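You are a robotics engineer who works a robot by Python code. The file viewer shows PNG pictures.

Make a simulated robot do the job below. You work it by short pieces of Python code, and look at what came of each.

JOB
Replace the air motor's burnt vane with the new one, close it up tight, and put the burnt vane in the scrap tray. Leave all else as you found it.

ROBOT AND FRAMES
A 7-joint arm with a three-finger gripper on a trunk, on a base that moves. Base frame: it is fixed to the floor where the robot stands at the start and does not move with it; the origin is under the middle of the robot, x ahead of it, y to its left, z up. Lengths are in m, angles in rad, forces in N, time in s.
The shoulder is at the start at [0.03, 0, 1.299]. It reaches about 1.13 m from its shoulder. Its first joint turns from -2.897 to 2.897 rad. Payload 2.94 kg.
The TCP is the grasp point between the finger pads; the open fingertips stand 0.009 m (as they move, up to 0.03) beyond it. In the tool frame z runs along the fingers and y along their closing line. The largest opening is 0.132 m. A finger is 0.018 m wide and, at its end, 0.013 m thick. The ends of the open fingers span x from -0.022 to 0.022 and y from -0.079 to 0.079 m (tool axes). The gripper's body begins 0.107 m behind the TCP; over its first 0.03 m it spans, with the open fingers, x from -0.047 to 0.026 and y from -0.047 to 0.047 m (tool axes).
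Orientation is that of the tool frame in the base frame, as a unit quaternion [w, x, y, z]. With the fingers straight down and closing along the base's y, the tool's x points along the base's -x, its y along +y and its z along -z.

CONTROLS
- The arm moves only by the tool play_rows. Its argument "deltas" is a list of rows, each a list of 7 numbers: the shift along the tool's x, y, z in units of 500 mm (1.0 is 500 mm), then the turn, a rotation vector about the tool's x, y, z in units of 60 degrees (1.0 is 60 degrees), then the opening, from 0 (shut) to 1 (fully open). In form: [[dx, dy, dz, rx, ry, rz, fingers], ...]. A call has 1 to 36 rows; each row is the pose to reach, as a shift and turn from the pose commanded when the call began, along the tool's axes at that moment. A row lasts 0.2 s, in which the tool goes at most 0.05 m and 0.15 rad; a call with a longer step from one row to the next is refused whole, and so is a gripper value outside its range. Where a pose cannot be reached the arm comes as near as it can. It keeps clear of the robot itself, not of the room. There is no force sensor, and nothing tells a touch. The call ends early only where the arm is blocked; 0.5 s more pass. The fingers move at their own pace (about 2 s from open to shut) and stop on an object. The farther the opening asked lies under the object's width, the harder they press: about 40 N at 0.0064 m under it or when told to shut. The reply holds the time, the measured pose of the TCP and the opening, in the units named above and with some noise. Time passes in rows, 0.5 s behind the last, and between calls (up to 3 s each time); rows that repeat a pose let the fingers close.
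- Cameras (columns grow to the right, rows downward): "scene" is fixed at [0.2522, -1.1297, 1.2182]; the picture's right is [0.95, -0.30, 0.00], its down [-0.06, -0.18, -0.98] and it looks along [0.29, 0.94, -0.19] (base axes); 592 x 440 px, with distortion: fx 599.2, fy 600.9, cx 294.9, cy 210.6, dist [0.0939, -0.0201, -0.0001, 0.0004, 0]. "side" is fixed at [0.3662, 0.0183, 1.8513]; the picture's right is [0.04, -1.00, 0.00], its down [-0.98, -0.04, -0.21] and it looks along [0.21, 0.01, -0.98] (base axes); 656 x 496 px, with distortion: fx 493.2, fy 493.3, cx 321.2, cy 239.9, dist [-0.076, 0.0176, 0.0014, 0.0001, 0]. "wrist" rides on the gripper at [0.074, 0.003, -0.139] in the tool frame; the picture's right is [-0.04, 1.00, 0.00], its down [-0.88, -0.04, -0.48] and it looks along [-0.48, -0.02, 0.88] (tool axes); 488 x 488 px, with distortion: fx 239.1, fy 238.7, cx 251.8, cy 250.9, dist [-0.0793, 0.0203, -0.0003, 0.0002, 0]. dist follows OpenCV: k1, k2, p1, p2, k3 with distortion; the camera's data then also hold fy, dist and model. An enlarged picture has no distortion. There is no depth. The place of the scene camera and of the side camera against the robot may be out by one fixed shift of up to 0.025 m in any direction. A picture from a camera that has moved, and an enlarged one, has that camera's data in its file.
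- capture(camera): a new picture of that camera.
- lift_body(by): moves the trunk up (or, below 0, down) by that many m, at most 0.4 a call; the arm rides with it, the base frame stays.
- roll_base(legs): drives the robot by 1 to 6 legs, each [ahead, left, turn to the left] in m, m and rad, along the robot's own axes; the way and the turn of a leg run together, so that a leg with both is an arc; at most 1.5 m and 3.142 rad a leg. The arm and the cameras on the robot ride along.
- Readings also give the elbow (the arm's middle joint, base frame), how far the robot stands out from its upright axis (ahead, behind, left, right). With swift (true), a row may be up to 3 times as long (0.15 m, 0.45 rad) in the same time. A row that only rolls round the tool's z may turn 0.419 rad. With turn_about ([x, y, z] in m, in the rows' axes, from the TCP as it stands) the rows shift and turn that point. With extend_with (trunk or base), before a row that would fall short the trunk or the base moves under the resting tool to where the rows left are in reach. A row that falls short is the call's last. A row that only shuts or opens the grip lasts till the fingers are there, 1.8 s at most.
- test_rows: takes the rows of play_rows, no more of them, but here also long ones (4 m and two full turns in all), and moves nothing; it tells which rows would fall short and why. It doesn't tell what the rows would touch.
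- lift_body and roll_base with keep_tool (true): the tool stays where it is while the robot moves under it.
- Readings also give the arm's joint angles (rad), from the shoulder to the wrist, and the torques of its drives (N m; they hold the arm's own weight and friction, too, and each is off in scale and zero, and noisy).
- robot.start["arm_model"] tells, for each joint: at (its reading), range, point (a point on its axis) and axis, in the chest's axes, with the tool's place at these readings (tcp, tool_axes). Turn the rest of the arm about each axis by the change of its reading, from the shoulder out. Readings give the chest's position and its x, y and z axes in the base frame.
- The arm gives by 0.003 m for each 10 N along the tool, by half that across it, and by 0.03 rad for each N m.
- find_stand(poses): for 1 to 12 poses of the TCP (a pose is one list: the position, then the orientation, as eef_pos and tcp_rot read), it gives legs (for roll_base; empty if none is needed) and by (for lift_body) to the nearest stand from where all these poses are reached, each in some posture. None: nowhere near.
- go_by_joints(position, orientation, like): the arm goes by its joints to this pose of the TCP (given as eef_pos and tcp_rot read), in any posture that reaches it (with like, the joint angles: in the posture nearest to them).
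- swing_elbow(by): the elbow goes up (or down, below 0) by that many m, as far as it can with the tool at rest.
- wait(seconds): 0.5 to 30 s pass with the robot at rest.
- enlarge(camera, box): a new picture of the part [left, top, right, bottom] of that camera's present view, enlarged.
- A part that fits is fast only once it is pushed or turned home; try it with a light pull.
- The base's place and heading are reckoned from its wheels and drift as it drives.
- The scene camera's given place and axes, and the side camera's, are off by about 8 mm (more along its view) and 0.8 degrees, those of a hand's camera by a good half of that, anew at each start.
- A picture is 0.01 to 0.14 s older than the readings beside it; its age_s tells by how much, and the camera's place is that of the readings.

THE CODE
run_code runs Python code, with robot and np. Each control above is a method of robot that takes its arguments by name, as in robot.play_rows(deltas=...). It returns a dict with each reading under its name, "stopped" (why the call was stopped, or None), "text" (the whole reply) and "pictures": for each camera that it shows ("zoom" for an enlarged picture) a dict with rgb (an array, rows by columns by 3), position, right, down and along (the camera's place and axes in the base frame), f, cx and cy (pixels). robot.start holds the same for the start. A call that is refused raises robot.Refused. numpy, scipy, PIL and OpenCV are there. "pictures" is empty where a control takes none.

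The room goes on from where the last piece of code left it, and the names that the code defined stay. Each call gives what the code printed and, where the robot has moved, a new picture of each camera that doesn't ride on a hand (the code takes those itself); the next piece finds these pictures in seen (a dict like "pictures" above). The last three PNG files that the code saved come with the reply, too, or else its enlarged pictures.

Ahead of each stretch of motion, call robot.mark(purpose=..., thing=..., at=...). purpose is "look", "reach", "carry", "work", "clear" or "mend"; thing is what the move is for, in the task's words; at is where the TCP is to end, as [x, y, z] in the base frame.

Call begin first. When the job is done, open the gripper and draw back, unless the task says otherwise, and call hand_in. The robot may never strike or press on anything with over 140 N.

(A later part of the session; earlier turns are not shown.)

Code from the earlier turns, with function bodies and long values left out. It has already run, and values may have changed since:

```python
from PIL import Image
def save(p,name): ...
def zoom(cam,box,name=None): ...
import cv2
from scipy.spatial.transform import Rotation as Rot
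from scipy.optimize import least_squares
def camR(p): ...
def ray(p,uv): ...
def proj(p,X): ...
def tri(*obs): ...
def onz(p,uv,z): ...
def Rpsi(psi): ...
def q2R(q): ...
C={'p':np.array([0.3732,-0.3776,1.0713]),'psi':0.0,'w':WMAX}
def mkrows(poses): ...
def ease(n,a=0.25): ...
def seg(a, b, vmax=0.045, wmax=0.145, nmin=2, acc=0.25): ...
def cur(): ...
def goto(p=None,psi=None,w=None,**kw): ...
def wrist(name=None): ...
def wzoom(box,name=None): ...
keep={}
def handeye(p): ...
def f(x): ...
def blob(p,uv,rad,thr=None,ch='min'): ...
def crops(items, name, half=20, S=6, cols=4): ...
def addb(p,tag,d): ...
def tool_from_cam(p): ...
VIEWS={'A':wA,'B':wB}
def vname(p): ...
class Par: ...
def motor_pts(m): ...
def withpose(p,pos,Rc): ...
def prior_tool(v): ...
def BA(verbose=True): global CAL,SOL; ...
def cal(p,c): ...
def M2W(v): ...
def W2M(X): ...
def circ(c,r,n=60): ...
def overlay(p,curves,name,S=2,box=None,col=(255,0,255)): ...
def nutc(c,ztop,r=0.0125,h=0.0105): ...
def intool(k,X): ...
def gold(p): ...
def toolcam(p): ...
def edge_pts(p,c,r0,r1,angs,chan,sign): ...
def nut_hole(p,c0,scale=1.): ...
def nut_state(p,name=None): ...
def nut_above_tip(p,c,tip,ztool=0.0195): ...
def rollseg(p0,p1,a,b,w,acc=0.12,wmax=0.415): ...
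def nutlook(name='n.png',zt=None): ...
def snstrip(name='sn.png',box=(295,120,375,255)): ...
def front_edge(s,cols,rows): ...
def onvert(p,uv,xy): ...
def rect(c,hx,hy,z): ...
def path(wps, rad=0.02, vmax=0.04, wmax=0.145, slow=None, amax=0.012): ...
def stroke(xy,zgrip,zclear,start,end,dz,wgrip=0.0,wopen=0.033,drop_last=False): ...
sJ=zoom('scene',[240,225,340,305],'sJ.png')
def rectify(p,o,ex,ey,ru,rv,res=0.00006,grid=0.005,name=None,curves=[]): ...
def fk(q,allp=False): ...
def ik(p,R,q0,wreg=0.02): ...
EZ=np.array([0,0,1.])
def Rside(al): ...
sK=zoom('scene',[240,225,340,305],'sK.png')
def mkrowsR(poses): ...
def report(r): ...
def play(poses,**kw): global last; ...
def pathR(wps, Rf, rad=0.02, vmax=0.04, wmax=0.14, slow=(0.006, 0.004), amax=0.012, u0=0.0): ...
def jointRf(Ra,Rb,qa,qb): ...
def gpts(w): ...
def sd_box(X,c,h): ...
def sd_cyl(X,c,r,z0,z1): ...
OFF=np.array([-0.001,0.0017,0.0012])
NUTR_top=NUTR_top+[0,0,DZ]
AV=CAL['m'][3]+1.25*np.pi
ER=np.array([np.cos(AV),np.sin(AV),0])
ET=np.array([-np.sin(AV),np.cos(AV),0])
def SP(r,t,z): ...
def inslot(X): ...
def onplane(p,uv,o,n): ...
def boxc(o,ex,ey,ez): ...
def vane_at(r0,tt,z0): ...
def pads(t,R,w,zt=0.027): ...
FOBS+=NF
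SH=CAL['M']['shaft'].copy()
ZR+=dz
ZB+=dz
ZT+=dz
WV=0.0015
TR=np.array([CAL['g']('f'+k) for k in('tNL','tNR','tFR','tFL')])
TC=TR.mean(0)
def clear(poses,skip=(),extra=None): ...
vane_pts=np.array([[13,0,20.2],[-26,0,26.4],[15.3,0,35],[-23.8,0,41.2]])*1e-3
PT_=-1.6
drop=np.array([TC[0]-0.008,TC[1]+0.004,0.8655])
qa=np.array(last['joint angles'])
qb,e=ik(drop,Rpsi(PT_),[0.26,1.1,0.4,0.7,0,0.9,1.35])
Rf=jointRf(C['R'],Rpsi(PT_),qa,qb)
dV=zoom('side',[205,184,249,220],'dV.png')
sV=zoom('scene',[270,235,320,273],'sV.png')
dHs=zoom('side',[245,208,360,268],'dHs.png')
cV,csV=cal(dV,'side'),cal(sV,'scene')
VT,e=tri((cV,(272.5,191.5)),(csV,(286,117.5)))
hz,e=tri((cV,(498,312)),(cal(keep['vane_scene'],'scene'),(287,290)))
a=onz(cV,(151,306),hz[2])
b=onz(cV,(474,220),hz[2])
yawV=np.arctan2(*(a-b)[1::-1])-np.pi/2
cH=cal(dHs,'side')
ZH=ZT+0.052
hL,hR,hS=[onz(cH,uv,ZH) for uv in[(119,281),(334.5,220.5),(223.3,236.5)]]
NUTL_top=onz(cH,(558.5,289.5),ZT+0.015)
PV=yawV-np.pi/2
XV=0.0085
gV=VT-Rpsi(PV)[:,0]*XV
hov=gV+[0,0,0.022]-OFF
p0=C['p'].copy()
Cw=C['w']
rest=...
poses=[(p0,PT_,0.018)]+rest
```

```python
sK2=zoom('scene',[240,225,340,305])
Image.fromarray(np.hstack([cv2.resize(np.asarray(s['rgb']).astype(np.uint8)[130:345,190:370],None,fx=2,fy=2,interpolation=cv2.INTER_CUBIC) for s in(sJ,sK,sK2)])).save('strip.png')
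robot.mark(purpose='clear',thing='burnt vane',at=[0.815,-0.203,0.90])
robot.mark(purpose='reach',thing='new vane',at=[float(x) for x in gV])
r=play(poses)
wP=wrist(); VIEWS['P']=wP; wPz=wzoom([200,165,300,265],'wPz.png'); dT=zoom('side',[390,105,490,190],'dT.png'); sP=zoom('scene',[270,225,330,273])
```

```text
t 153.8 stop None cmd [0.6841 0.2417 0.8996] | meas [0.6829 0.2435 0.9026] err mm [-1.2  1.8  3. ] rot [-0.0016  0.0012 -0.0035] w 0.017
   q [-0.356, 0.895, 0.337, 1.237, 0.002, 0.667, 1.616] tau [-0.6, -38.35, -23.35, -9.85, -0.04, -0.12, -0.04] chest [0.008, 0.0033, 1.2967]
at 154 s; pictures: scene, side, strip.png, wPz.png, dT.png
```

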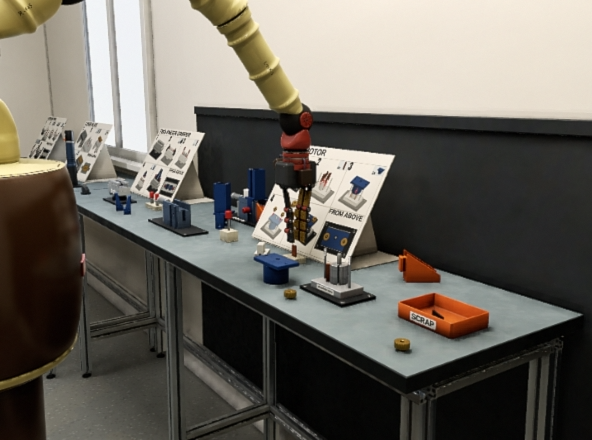

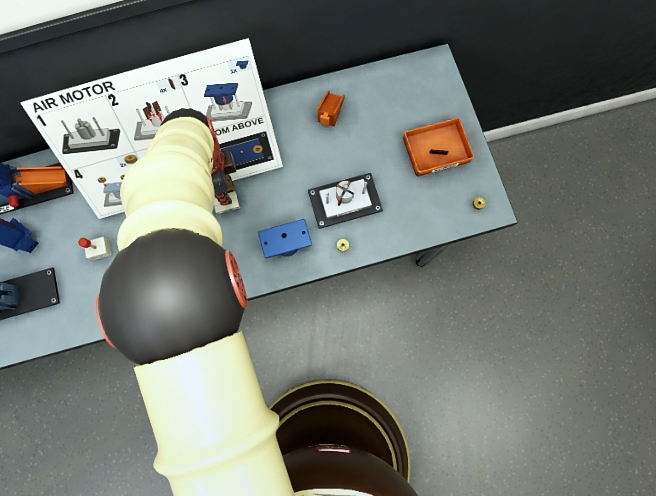

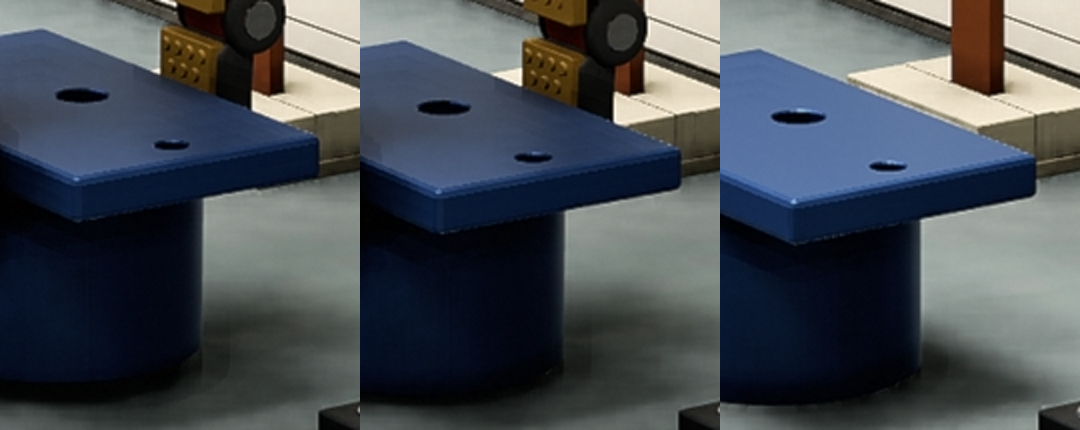

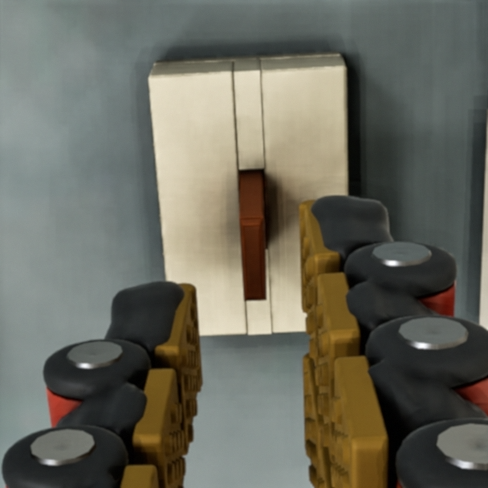

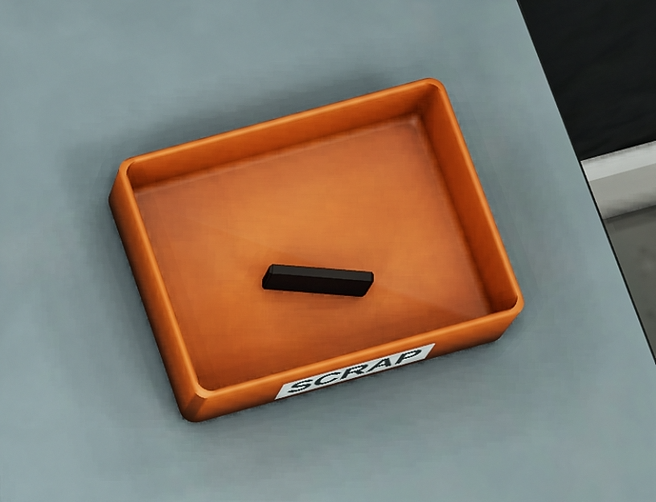

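```python
save(sP,'sP.png')
t,R=prior_tool(wP); cw=withpose(wPz,t+R@CAL['het'],CAL['heR']@R.T)
for uv in[(241,217),(263,217),(245,299),(265.5,299)]: X=onz(cw,uv,VT[2]); print(X,R.T@(X-t)*1e3)
for uv in[(233,62),(260,61),(247,334),(271,334)]: X=onz(cw,uv,hz[2]); print('holder line',X,R.T@(X-t)*1e3)
print('pred',R.T@(VT-t)*1e3,(t-C['p'])*1e3)
Rv=Rpsi(PV)
overlay(cw,boxc(VT-Rv[:,0]*.0075-Rv[:,1]*.002,Rv[:,0]*.015,Rv[:,1]*.004,-EZ*.029),'o1.png',S=4,box=[190,140,330,340]);
overlay(cal(sP,'scene'),pads(t,R,0.017,0.0278)+boxc(VT-Rv[:,0]*.0075-Rv[:,1]*.002,Rv[:,0]*.015,Rv[:,1]*.004,-EZ*.029),'o2.png',S=2,box=[100,0,450,400]);
```

```text
[0.677  0.2585 0.8633] [15.9743 -0.9556 38.5791]
[0.6805 0.2594 0.8633] [15.8266  2.7039 38.5731]
[0.6814 0.2445 0.8633] [ 1.3036 -0.9458 38.5739]
[0.6849 0.2454 0.8633] [ 1.1621  2.5872 38.5681]
holder line [0.6702 0.2768 0.8343] [35.5492 -1.8161 67.574 ]
holder line [0.6748 0.2783 0.8343] [35.5255  3.0657 67.566 ]
holder line [0.6866 0.2258 0.8343] [-18.1044  -1.6418  67.5548]
holder line [0.6913 0.2271 0.8343] [-18.2985   3.2182  67.5467]
pred [ 8.2703  0.2281 38.5745] [-1.2438  1.8489  2.2719]
at 154 s; pictures: sP.png, o1.png, o2.png
```

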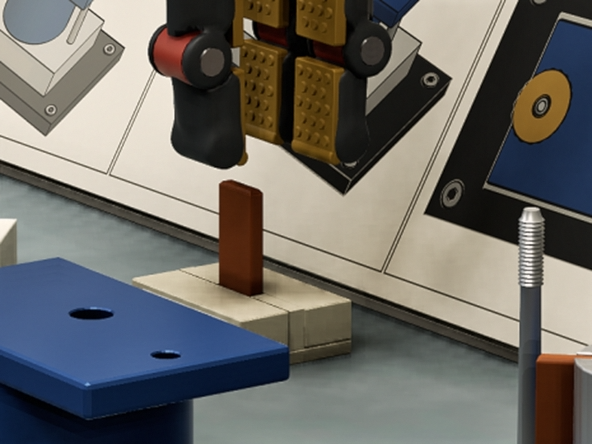

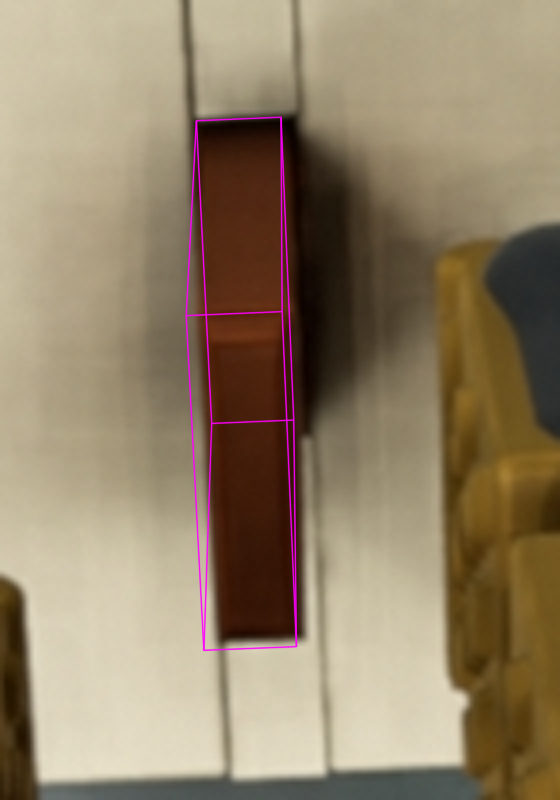

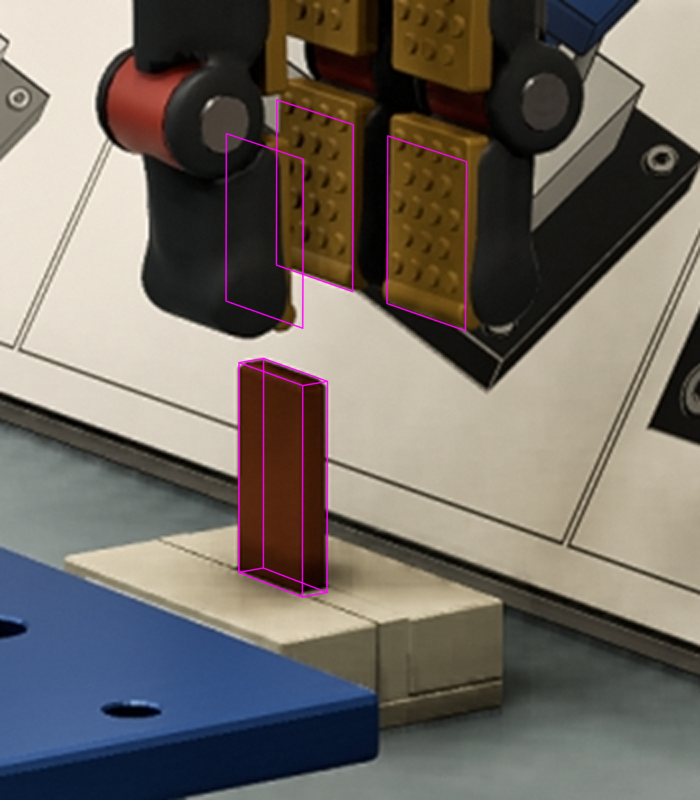

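```python
p0=C['p'].copy(); Rv=Rpsi(PV); tg=p0+Rv@np.array([0,0.0006,0.0225])
poses=[(p0+(tg-p0)*k+Rv[:,1]*0.0006*(min(1,3*k)-k),PV,0.016) for k in(0.2,0.5,0.78,0.94,1.0)]+[(tg,PV,WV)]
r=play(poses)
wQz=wzoom([210,180,292,262],'wQz.png'); sQ=zoom('scene',[270,225,330,273],'sQ.png')
```

```text
t 156.1 stop None cmd [0.6846 0.2419 0.8771] | meas [0.6833 0.2441 0.8781] err mm [-1.3  2.2  1. ] rot [-0.0004  0.0028 -0.0035] w 0.004
   q [-0.356, 0.941, 0.339, 1.208, 0.002, 0.653, 1.616] tau [-0.17, -39.23, -23.33, -9.64, -0.09, -0.05, -0.05] chest [0.008, 0.0033, 1.2967]
at 156 s; pictures: scene, side, wQz.png, sQ.png
```

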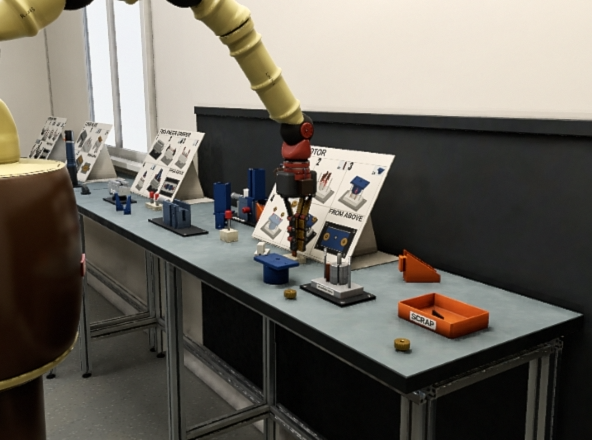

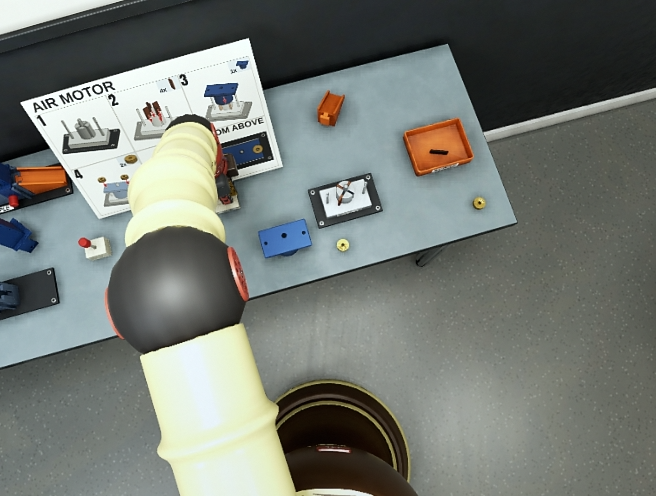

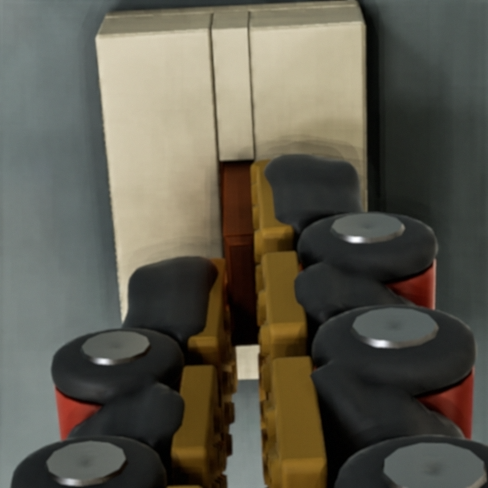

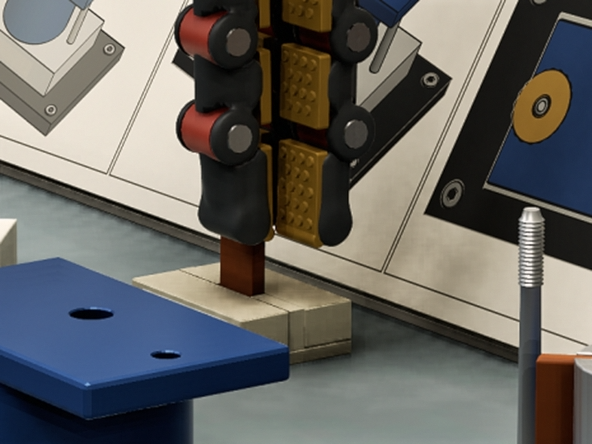

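```python
PI_=AV-2*np.pi
hovS=SP(0.0282,0,ZR+0.005+0.055)-OFF; print(hovS,PI_)
p0=C['p'].copy()
poses=path([(p0+[0,0,0.03],PV,WV),(p0+[0,-0.015,0.105],PV-0.05,WV),([hovS[0],hovS[1]+0.004,0.984],PI_,WV),([hovS[0],hovS[1],0.96],PI_,WV),(hovS,PI_,WV)],rad=[0.01,0.035,0.022,0.006],vmax=0.04,amax=0.009,slow=(0.004,0.003))
vp=np.array([[x,0,z] for x in(1,16) for z in(30,42,55)])*1e-3
print(len(poses)); clear(poses[2:],extra=vp)
robot.mark(purpose='carry',thing='new vane',at=[float(x) for x in SP(0.0282,0,0.918)])
r=play(poses)
wR=wrist('wR.png'); VIEWS['R']=wR; wRn=wzoom([208,150,290,232],'wRn.png'); sRn=zoom('scene',[312,228,368,284],'sRn.png')
```

```text
[ 0.6895 -0.0313  0.9421] -2.040242060844526
15
{'table': (52.9, 0), 'plate': (59.8, 12), 'block': (46.1, 12), 'rotor': (5.1, 12), 'shaft': (7.6, 10), 'studL': (20.4, 7), 'studR': (7.8, 12), 'holder': (38.9, 0), 'white': (42.3, 0)}
t 159.6 stop None cmd [ 0.6895 -0.0313  0.9421] | meas [ 0.687  -0.0312  0.9447] err mm [-2.5  0.1  2.6] rot [-0.0017 -0.001   0.0042] w 0.004
   q [0.049, 0.761, 0.339, 1.407, 0.0, 0.627, 1.988] tau [-0.12, -36.34, -22.57, -9.17, -0.15, 0.05, 0.05] chest [0.0072, -0.0002, 1.2978]
at 160 s; pictures: scene, side, wR.png, wRn.png, sRn.png
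```

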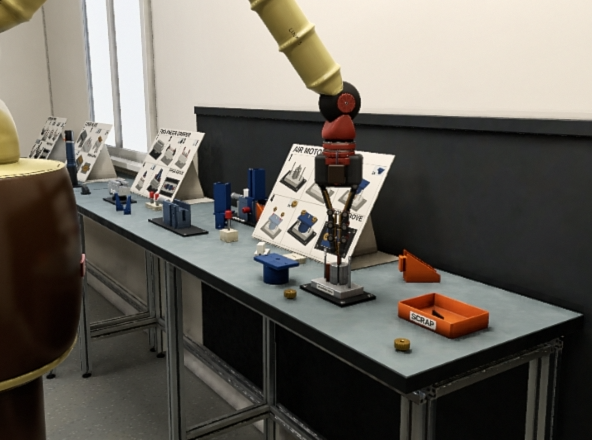

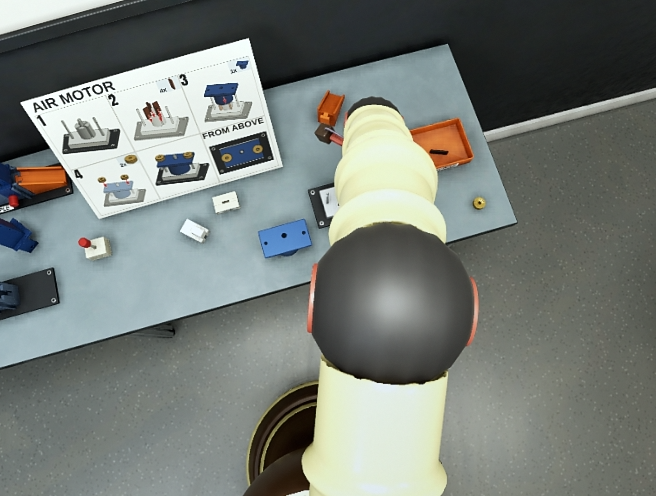

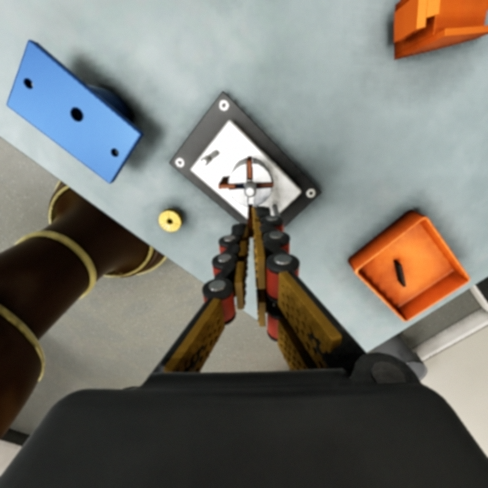

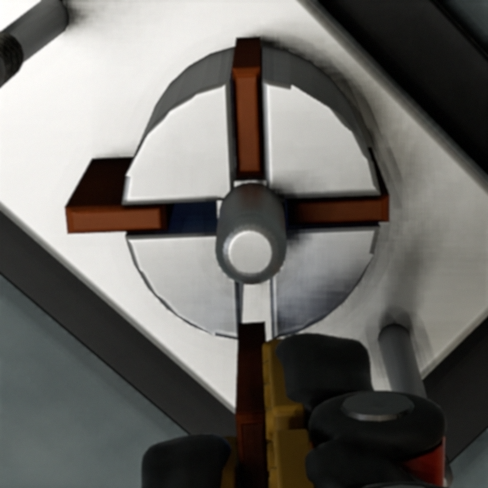

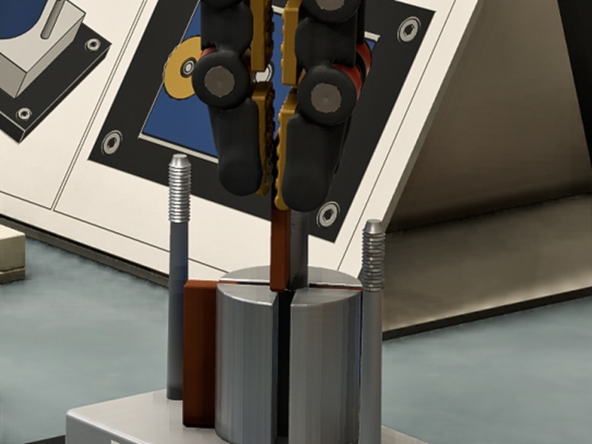

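```python
wRz=wzoom([165,85,335,255],'wRz.png')
c=cal(wRz,'w'); pr={k:proj(c,v) for k,v in CAL['M'].items()}
it=addb(wRz,'w',{k:(tuple(pr[k]),rad,th) for k,rad,th in[('scrFL',13,.5),('scrNL',11,.5),('scrFR',12,.5)]})
it+=addb(wRn,'w',{'shaft':((249.5,252),19,.8)})
it+=[(wRz,pr['studL'],[pr['studL']])]
NF=[('w',wRn,'R',(1,.013),1,'p1',(378,404)),('scene',sRn,'R',(-1,0),-1,'p1',(219,81)),('scene',sRn,'R',(-1,-.013),1,'p1',(326,97))]; FOBS+=NF
VIEWS['R']['cmd']['w']=0.004
crops(it+[(o[1],o[6],[o[6]]) for o in NF],'c.png',half=28,S=2,cols=8)
BA(False); print(CAL['m'],CAL['het']); SH=CAL['M']['shaft'].copy()
t,R=CAL['T']['R']; print('TCP',inslot(t),'true-cmd',(t-C['p'])*1e3,Rot.from_matrix(R@Rpsi(PI_).T).as_rotvec())
def vane_tool(t,R,x=0.0085,y=0.,ztop=0.015,L=0.040): return boxc(t+R@np.array([x-.0075,y-.002,ztop]),R[:,0]*.015,R[:,1]*.004,R[:,2]*L)
slot=[np.array([SP(.005,-.00235,ZR),SP(.019,-.00235,ZR),SP(.019,-.00235,ZB)]),np.array([SP(.005,.00235,ZR),SP(.019,.00235,ZR),SP(.019,.00235,ZB)])]
a=overlay(cal(wRn,'w'),vane_tool(t,R)+slot,None,S=5,box=[205,270,305,460]); b=overlay(cal(sRn,'scene'),vane_tool(t,R)+slot,None,S=5,box=[235,170,335,360])
a0=overlay(cal(wRn,'w'),[],None,S=5,box=[225,270,285,460]); b0=overlay(cal(sRn,'scene'),[],None,S=5,box=[255,170,315,360])
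Image.fromarray(np.hstack([a0,a,b,b0])).save('o1.png')
```

```text
[ 0.696  -0.0062  0.828   0.3164  0.0361  0.0631  0.0401  0.0002  0.0827  0.0055  0.0774  0.    ] [ 0.0764  0.0039 -0.1463]
TCP [ 29.9132   0.0712 944.4541] true-cmd [-1.7253  0.1258  2.354 ] [-0.0002 -0.0026  0.0042]
at 160 s; pictures: wRz.png, c.png, o1.png
```

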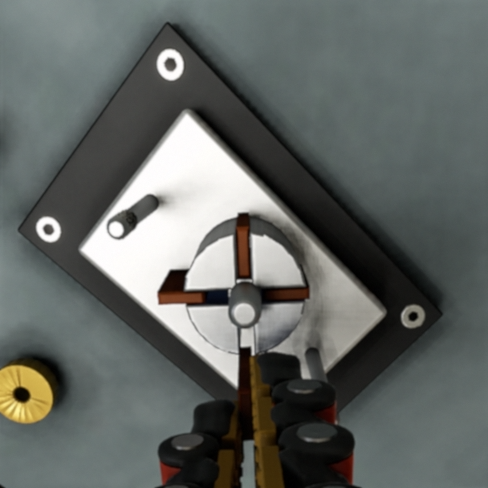

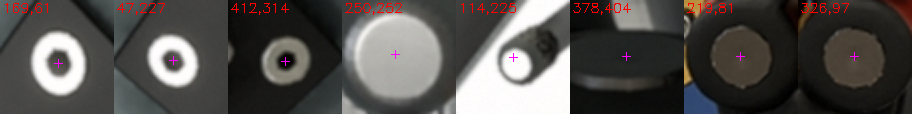

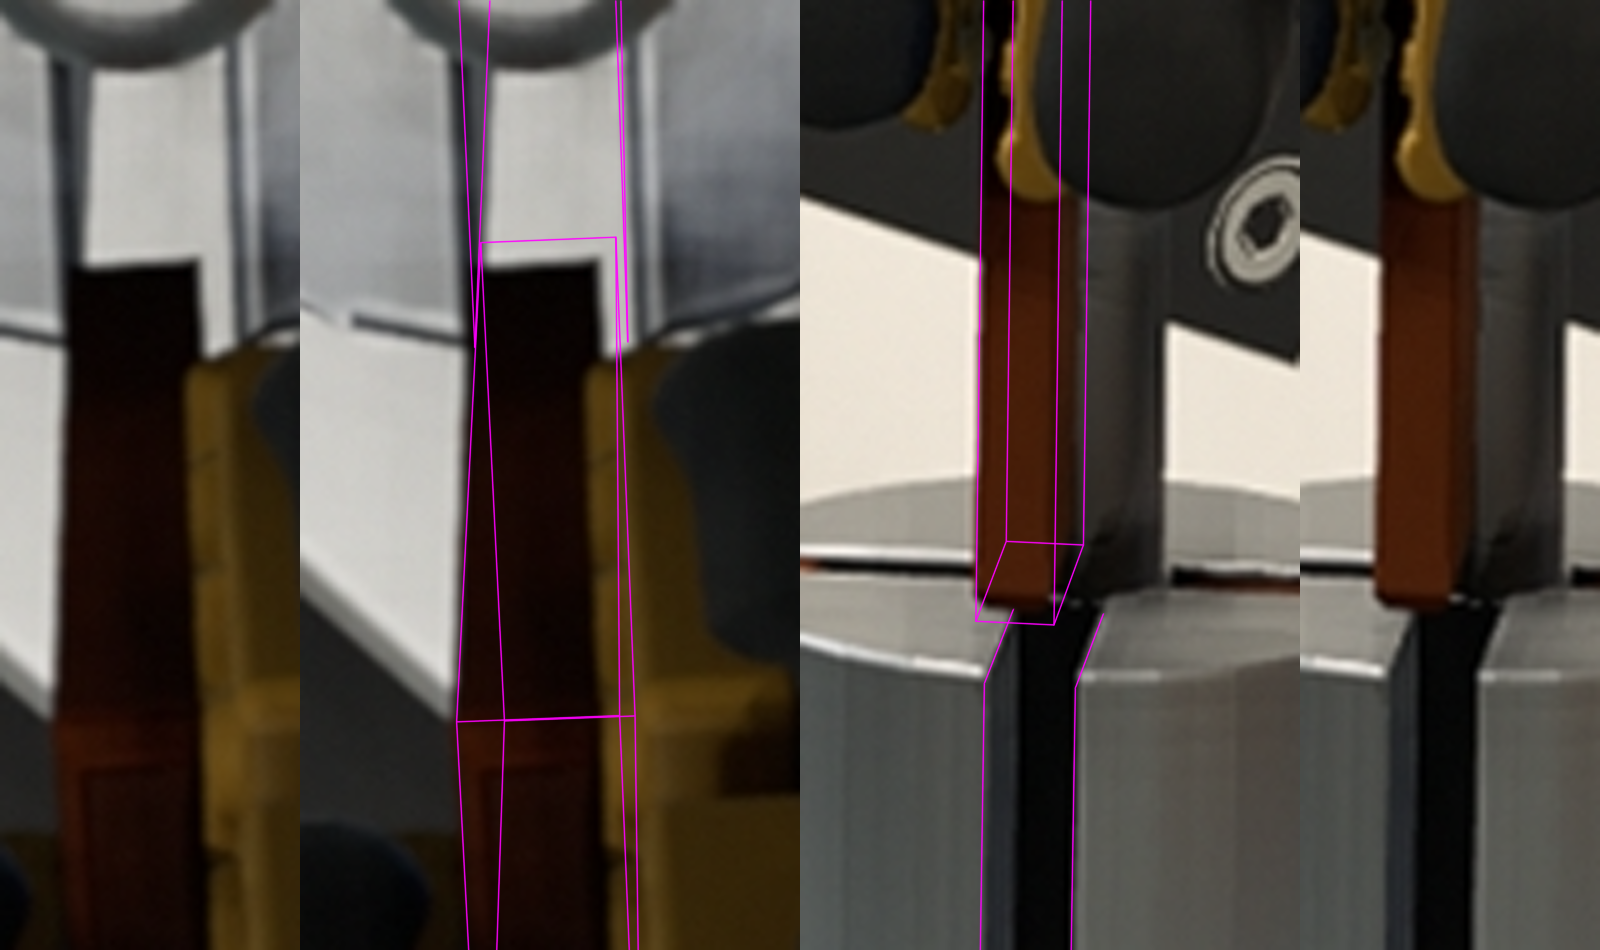

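```python
p0=C['p'].copy(); d=-ER*0.0019+ET*0.0004
r=play([(p0+d*0.7+[0,0,-0.002],PI_-0.003,WV),(p0+d+[0,0,-0.004],PI_-0.004,WV),(p0+d+[0,0,-0.005],PI_-0.004,WV)])
def pnp(p,obs):
    t0,R0=prior_tool(p)
    def mk(x):
        R=Rot.from_rotvec(x[3:]).as_matrix()@R0; t=t0+x[:3]; return t,R
    def f(x):
        t,R=mk(x); o=[(proj(withpose(q,t+R@CAL['het'],CAL['heR']@R.T),X)-uv)/0.5 for q,X,uv in obs]
        return np.concatenate(o+[x[:3]/0.001,x[3:]/0.0012])
    s=least_squares(f,np.zeros(6),x_scale=1e-3,loss='soft_l1',f_scale=2.); 
    print('pnp',(s.x[:3]*1e3).round(2),s.x[3:].round(4),'res',(s.fun[:-6]*0.5).round(1)); return mk(s.x)
def wcam(p,t,R): return withpose(p,t+R@CAL['het'],CAL['heR']@R.T)
def auto_obs(p,spec):
    t,R=prior_tool(p); c=wcam(p,t,R); out=[]
    for k,(rad,th) in spec.items():
        X=CAL['M'][k]; uv=proj(c,X); rp=rad*p['f']/((X-c['position'])@c['along'])
        q=blob(p,uv,rp,th); q=blob(p,q,rp,th); out.append((p,X,q))
    return out
def slotlook():
    global t,R,wz,wn,sn
    wz=wzoom([165,85,335,255]); wn=wzoom([208,150,290,232]); sn=zoom('scene',[312,228,368,284],'sRn.png')
    t,R=pnp(wz,auto_obs(wz,{'scrFL':(.0045,.5),'scrNL':(.0045,.5),'scrFR':(.0045,.5),'studL':(.0018,.8)})+auto_obs(wn,{'shaft':(.003,.8)}))
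    print('TCP',inslot(t),'true-cmd',(t-C['p'])*1e3,Rot.from_matrix(R@Rpsi(PI_).T).as_rotvec())
    vt=vane_tool(t,R,y=-0.0004,L=0.0395); print('vane bottom centre',inslot(t+R@np.array([.0085,-.0004,.0545])))
    a=overlay(wcam(wn,t,R),vt+slot,None,S=5,box=[205,270,305,460]); b=overlay(cal(sn,'scene'),vt+slot,None,S=5,box=[235,170,335,360])
    a0=overlay(wn,[],None,S=5,box=[225,270,285,460]); b0=overlay(sn,[],None,S=5,box=[255,170,315,360])
    Image.fromarray(np.hstack([a0,a,b,b0])).save('o1.png')
slotlook()
```

```text
t 160.3 stop None cmd [ 0.6907 -0.0298  0.9371] | meas [ 0.6904 -0.0307  0.9401] err mm [-0.3 -0.9  3. ] rot [-0.0027  0.0007 -0.0018] w 0.004
   q [0.045, 0.771, 0.339, 1.396, 0.0, 0.628, 2.0] tau [-0.58, -35.71, -21.8, -8.23, 0.02, -0.15, 0.09] chest [0.0074, -0.0001, 1.2978]
pnp [-0.72  0.66  1.32] [ 0.0021 -0.     -0.0004] res [-0.2 -0.1  0.2 -0.4 -0.6 -1.2 -0.  -1.8  0.2  1.9]
TCP [ 27.2138   1.4056 940.7642] true-cmd [-0.5303  0.4161  3.6641] [ 0.0002 -0.0008 -0.005 ]
vane bottom centre [ 18.6829   1.0848 886.2685]
at 160 s; pictures: scene, side, sRn.png, o1.png
```

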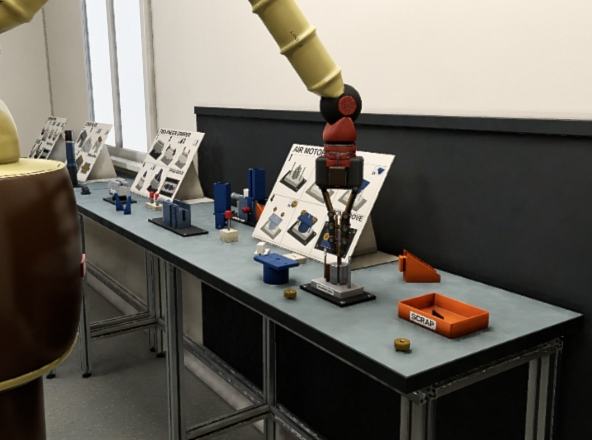

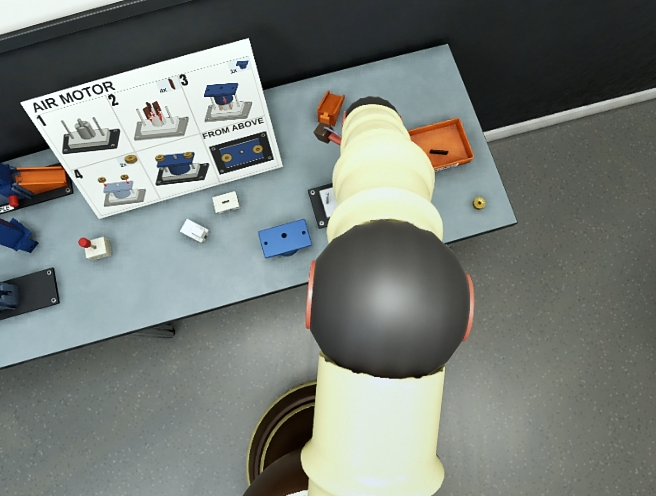

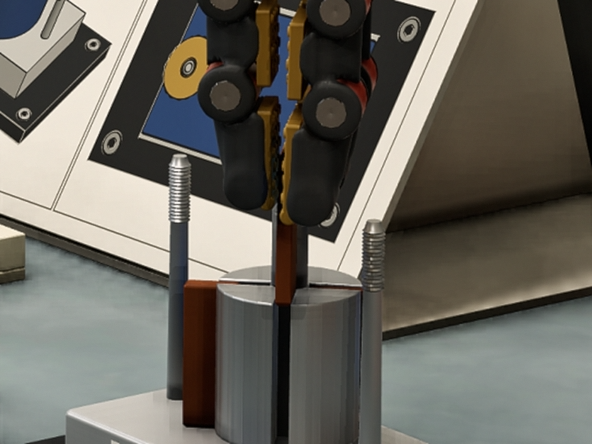

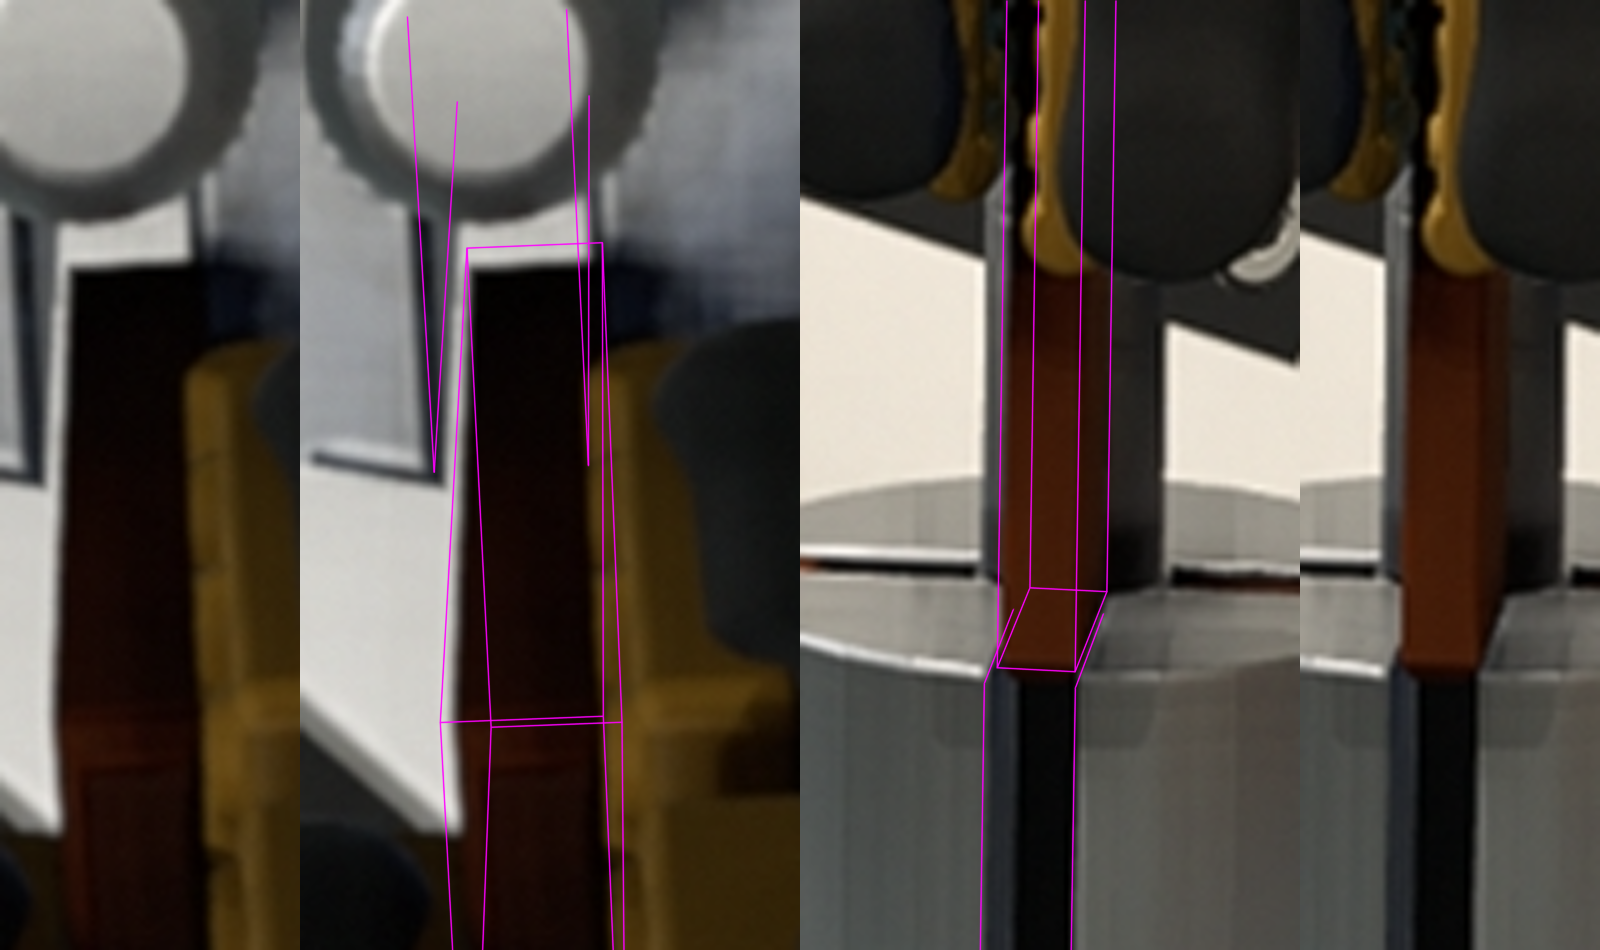

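```python
p0=C['p'].copy(); d=ER*0.0004-ET*0.0008
r=play([(p0+d+[0,0,-0.0005],C['psi'],WV),(p0+d+[0,0,-0.0015],C['psi'],WV)])
slotlook()
```

```text
t 160.9 stop None cmd [ 0.6898 -0.0298  0.9356] | meas [ 0.6884 -0.0288  0.938 ] err mm [-1.4  1.   2.4] rot [-0.0017 -0.001  -0.0018] w 0.004
   q [0.045, 0.77, 0.34, 1.401, 0.0, 0.623, 2.0] tau [0.32, -37.25, -22.64, -9.17, -0.07, -0.18, -0.05] chest [0.0072, -0.0, 1.2978]
pnp [-0.5  -0.22  1.61] [ 0.0025  0.0002 -0.0003] res [-0.4 -0.   0.3 -0.5 -1.  -1.4 -0.2 -2.1  0.4  2.9]
TCP [ 27.8964  -0.4822 939.845 ] true-cmd [-1.6282  0.6561  4.2448] [ 0.0008 -0.001  -0.0055]
vane bottom centre [ 19.331   -0.8061 885.3547]
at 161 s; pictures: scene, side, sRn.png, o1.png
```

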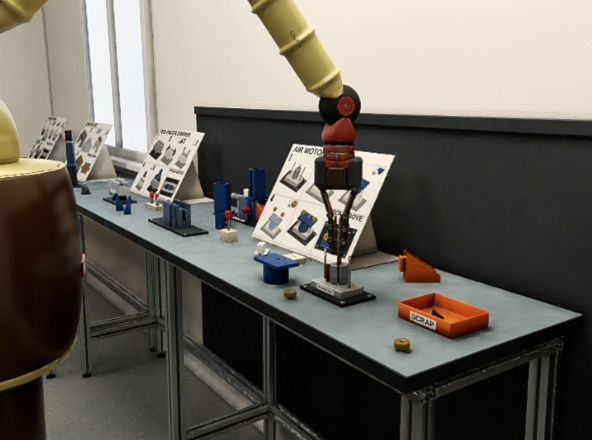

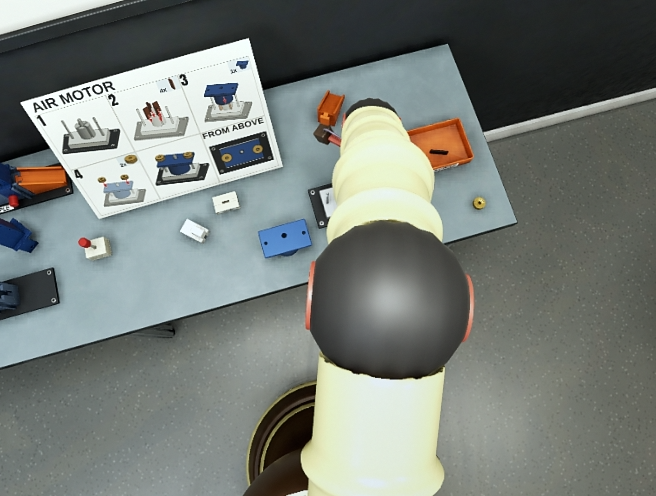

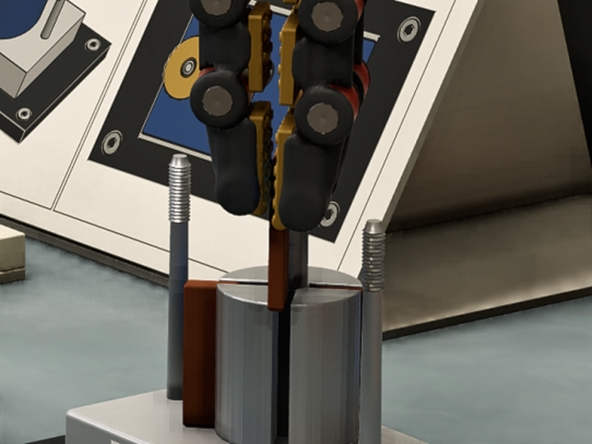

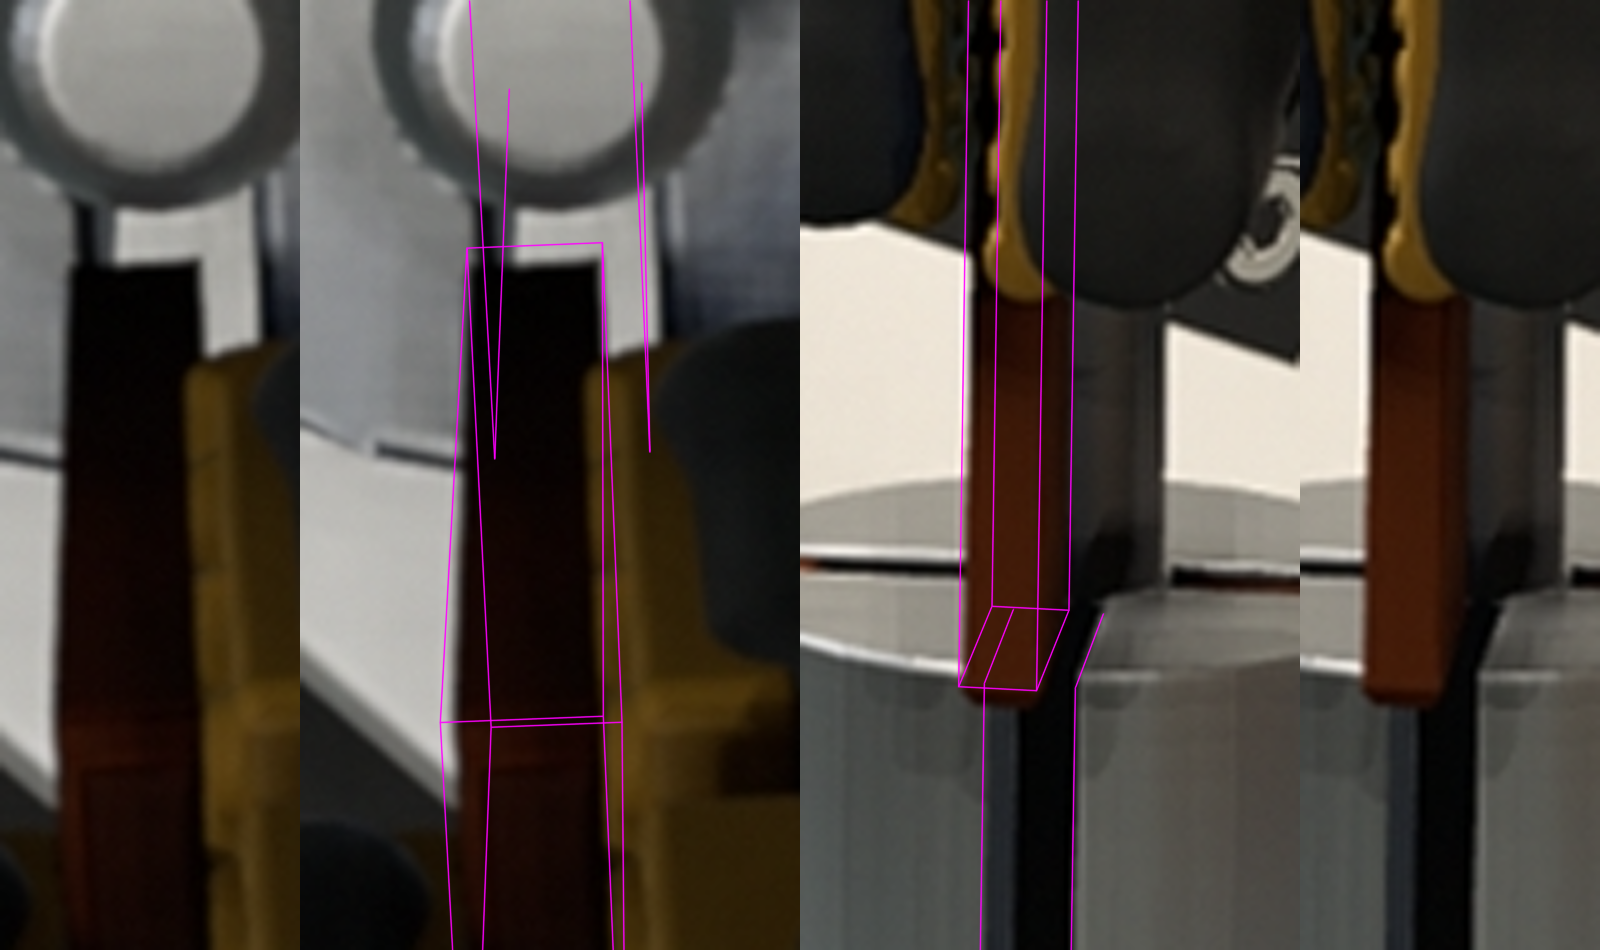

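```python
def slotlook():
    global t,R,wz,wn,sn
    wz=wzoom([165,85,335,255]); wn=wzoom([208,150,290,232]); sn=zoom('scene',[312,228,368,284],'sRn.png')
    t,R=pnp(wz,auto_obs(wz,{'scrFL':(.0045,.5),'scrNL':(.0045,.5),'scrFR':(.0045,.5)}))
    print('TCP',inslot(t),'true-cmd',(t-C['p'])*1e3,Rot.from_matrix(R@Rpsi(PI_).T).as_rotvec())
    vt=vane_tool(t,R,y=-0.0004,L=0.0395); print('vane bottom centre',inslot(t+R@np.array([.0085,-.0004,.0545])))
    a=overlay(wcam(wn,t,R),vt+slot,None,S=4,box=[205,270,305,488]); b=overlay(cal(sn,'scene'),vt+slot,None,S=4,box=[235,190,335,408])
    a0=overlay(wn,[],None,S=4,box=[215,270,295,488]); b0=overlay(sn,[],None,S=4,box=[245,190,325,408])
    Image.fromarray(np.hstack([a0,a,b,b0])).save('o1.png')
p0=C['p'].copy(); d=ET*0.00035
r=play([(p0+d+[0,0,-z],C['psi'],WV) for z in(0.0005,0.0013,0.0022,0.003)])
slotlook()
```

```text
t 161.9 stop None cmd [ 0.6901 -0.0299  0.9326] | meas [ 0.6885 -0.0278  0.9353] err mm [-1.6  2.1  2.7] rot [-0.0027  0.0007 -0.0018] w 0.004
   q [0.044, 0.778, 0.342, 1.396, -0.002, 0.62, 2.002] tau [-0.18, -35.67, -21.81, -8.9, -0.08, -0.01, 0.12] chest [0.0075, -0.0, 1.2977]
pnp [-0.05 -0.67 -0.13] [-0.0001  0.      0.0003] res [-0.   0.   0.   0.1  0.  -0.1]
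TCP [ 26.7801   0.1466 934.5814] true-cmd [-0.8747  1.5255  1.9812] [-0.0018  0.0002 -0.0044]
vane bottom centre [ 18.3703  -0.1792 880.0669]
at 162 s; pictures: scene, side, sRn.png, o1.png
```

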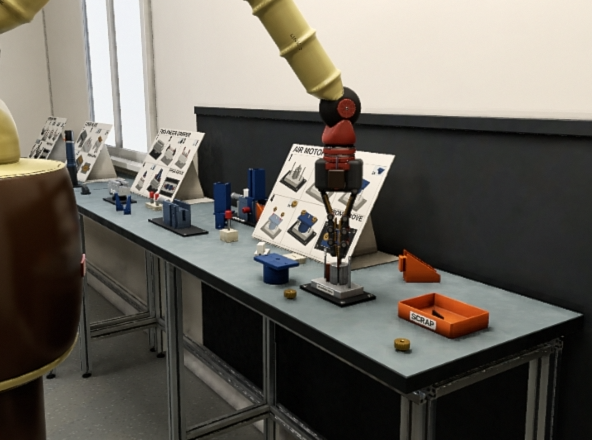

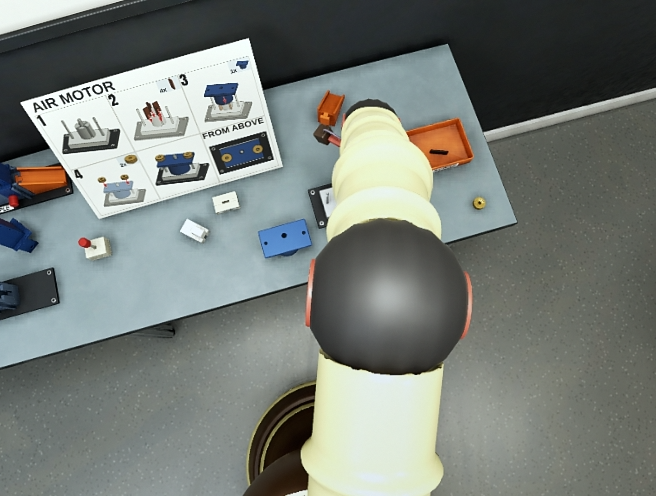

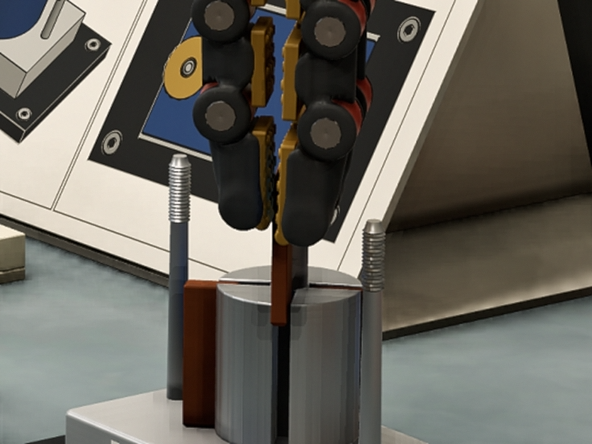

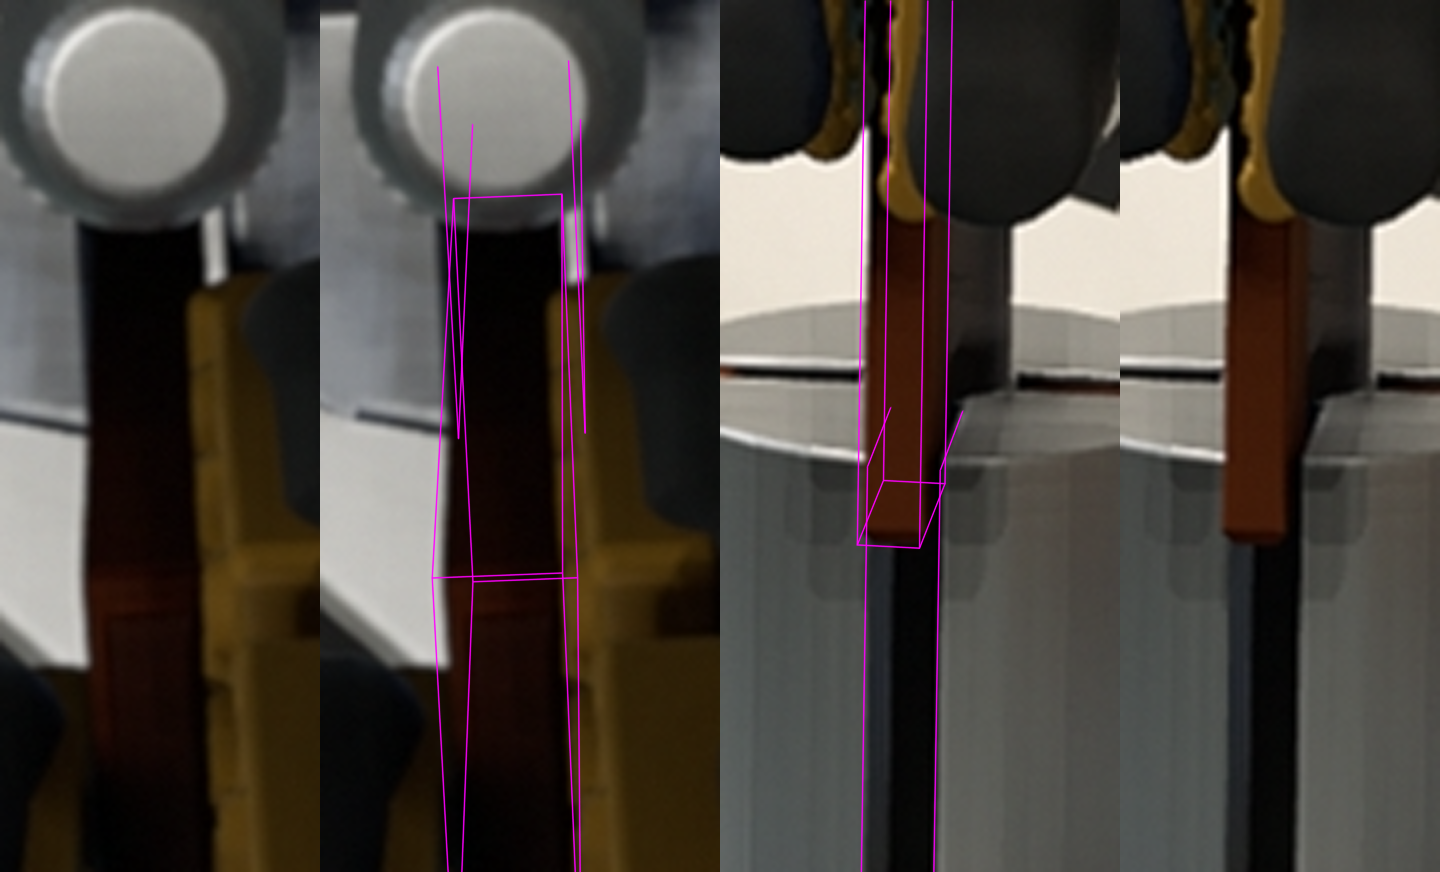

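```python
robot.mark(purpose='work',thing='new vane',at=[float(x) for x in SP(0.028,0,0.9165)])
p0=C['p'].copy(); d=ER*0.001
r=play([(p0+d*min(1,k+0.5)+[0,0,-z],C['psi'],WV) for k,z in zip((0.3,0.5,1,1,1,1,1),(0.001,0.0035,0.007,0.011,0.0145,0.017,0.0178))])
slotlook()
```

```text
t 163.6 stop None cmd [ 0.6897 -0.0308  0.9148] | meas [ 0.6877 -0.0301  0.9167] err mm [-2.   0.7  1.9] rot [-0.0027  0.0007 -0.0018] w 0.004
   q [0.045, 0.805, 0.351, 1.381, 0.0, 0.599, 2.0] tau [-0.27, -36.9, -22.46, -8.14, 0.03, -0.24, -0.04] chest [0.0074, -0.0001, 1.2977]
pnp [0.43 0.19 0.27] [0.0001 0.     0.0007] res [-0.   0.  -0.1  0.2  0.1 -0.3]
TCP [ 28.0014   0.1209 916.592 ] true-cmd [-0.9977  1.3398  1.7918] [-0.002  -0.0005 -0.0048]
vane bottom centre [ 19.5851  -0.1635 862.0783]
at 164 s; pictures: scene, side, sRn.png, o1.png
```

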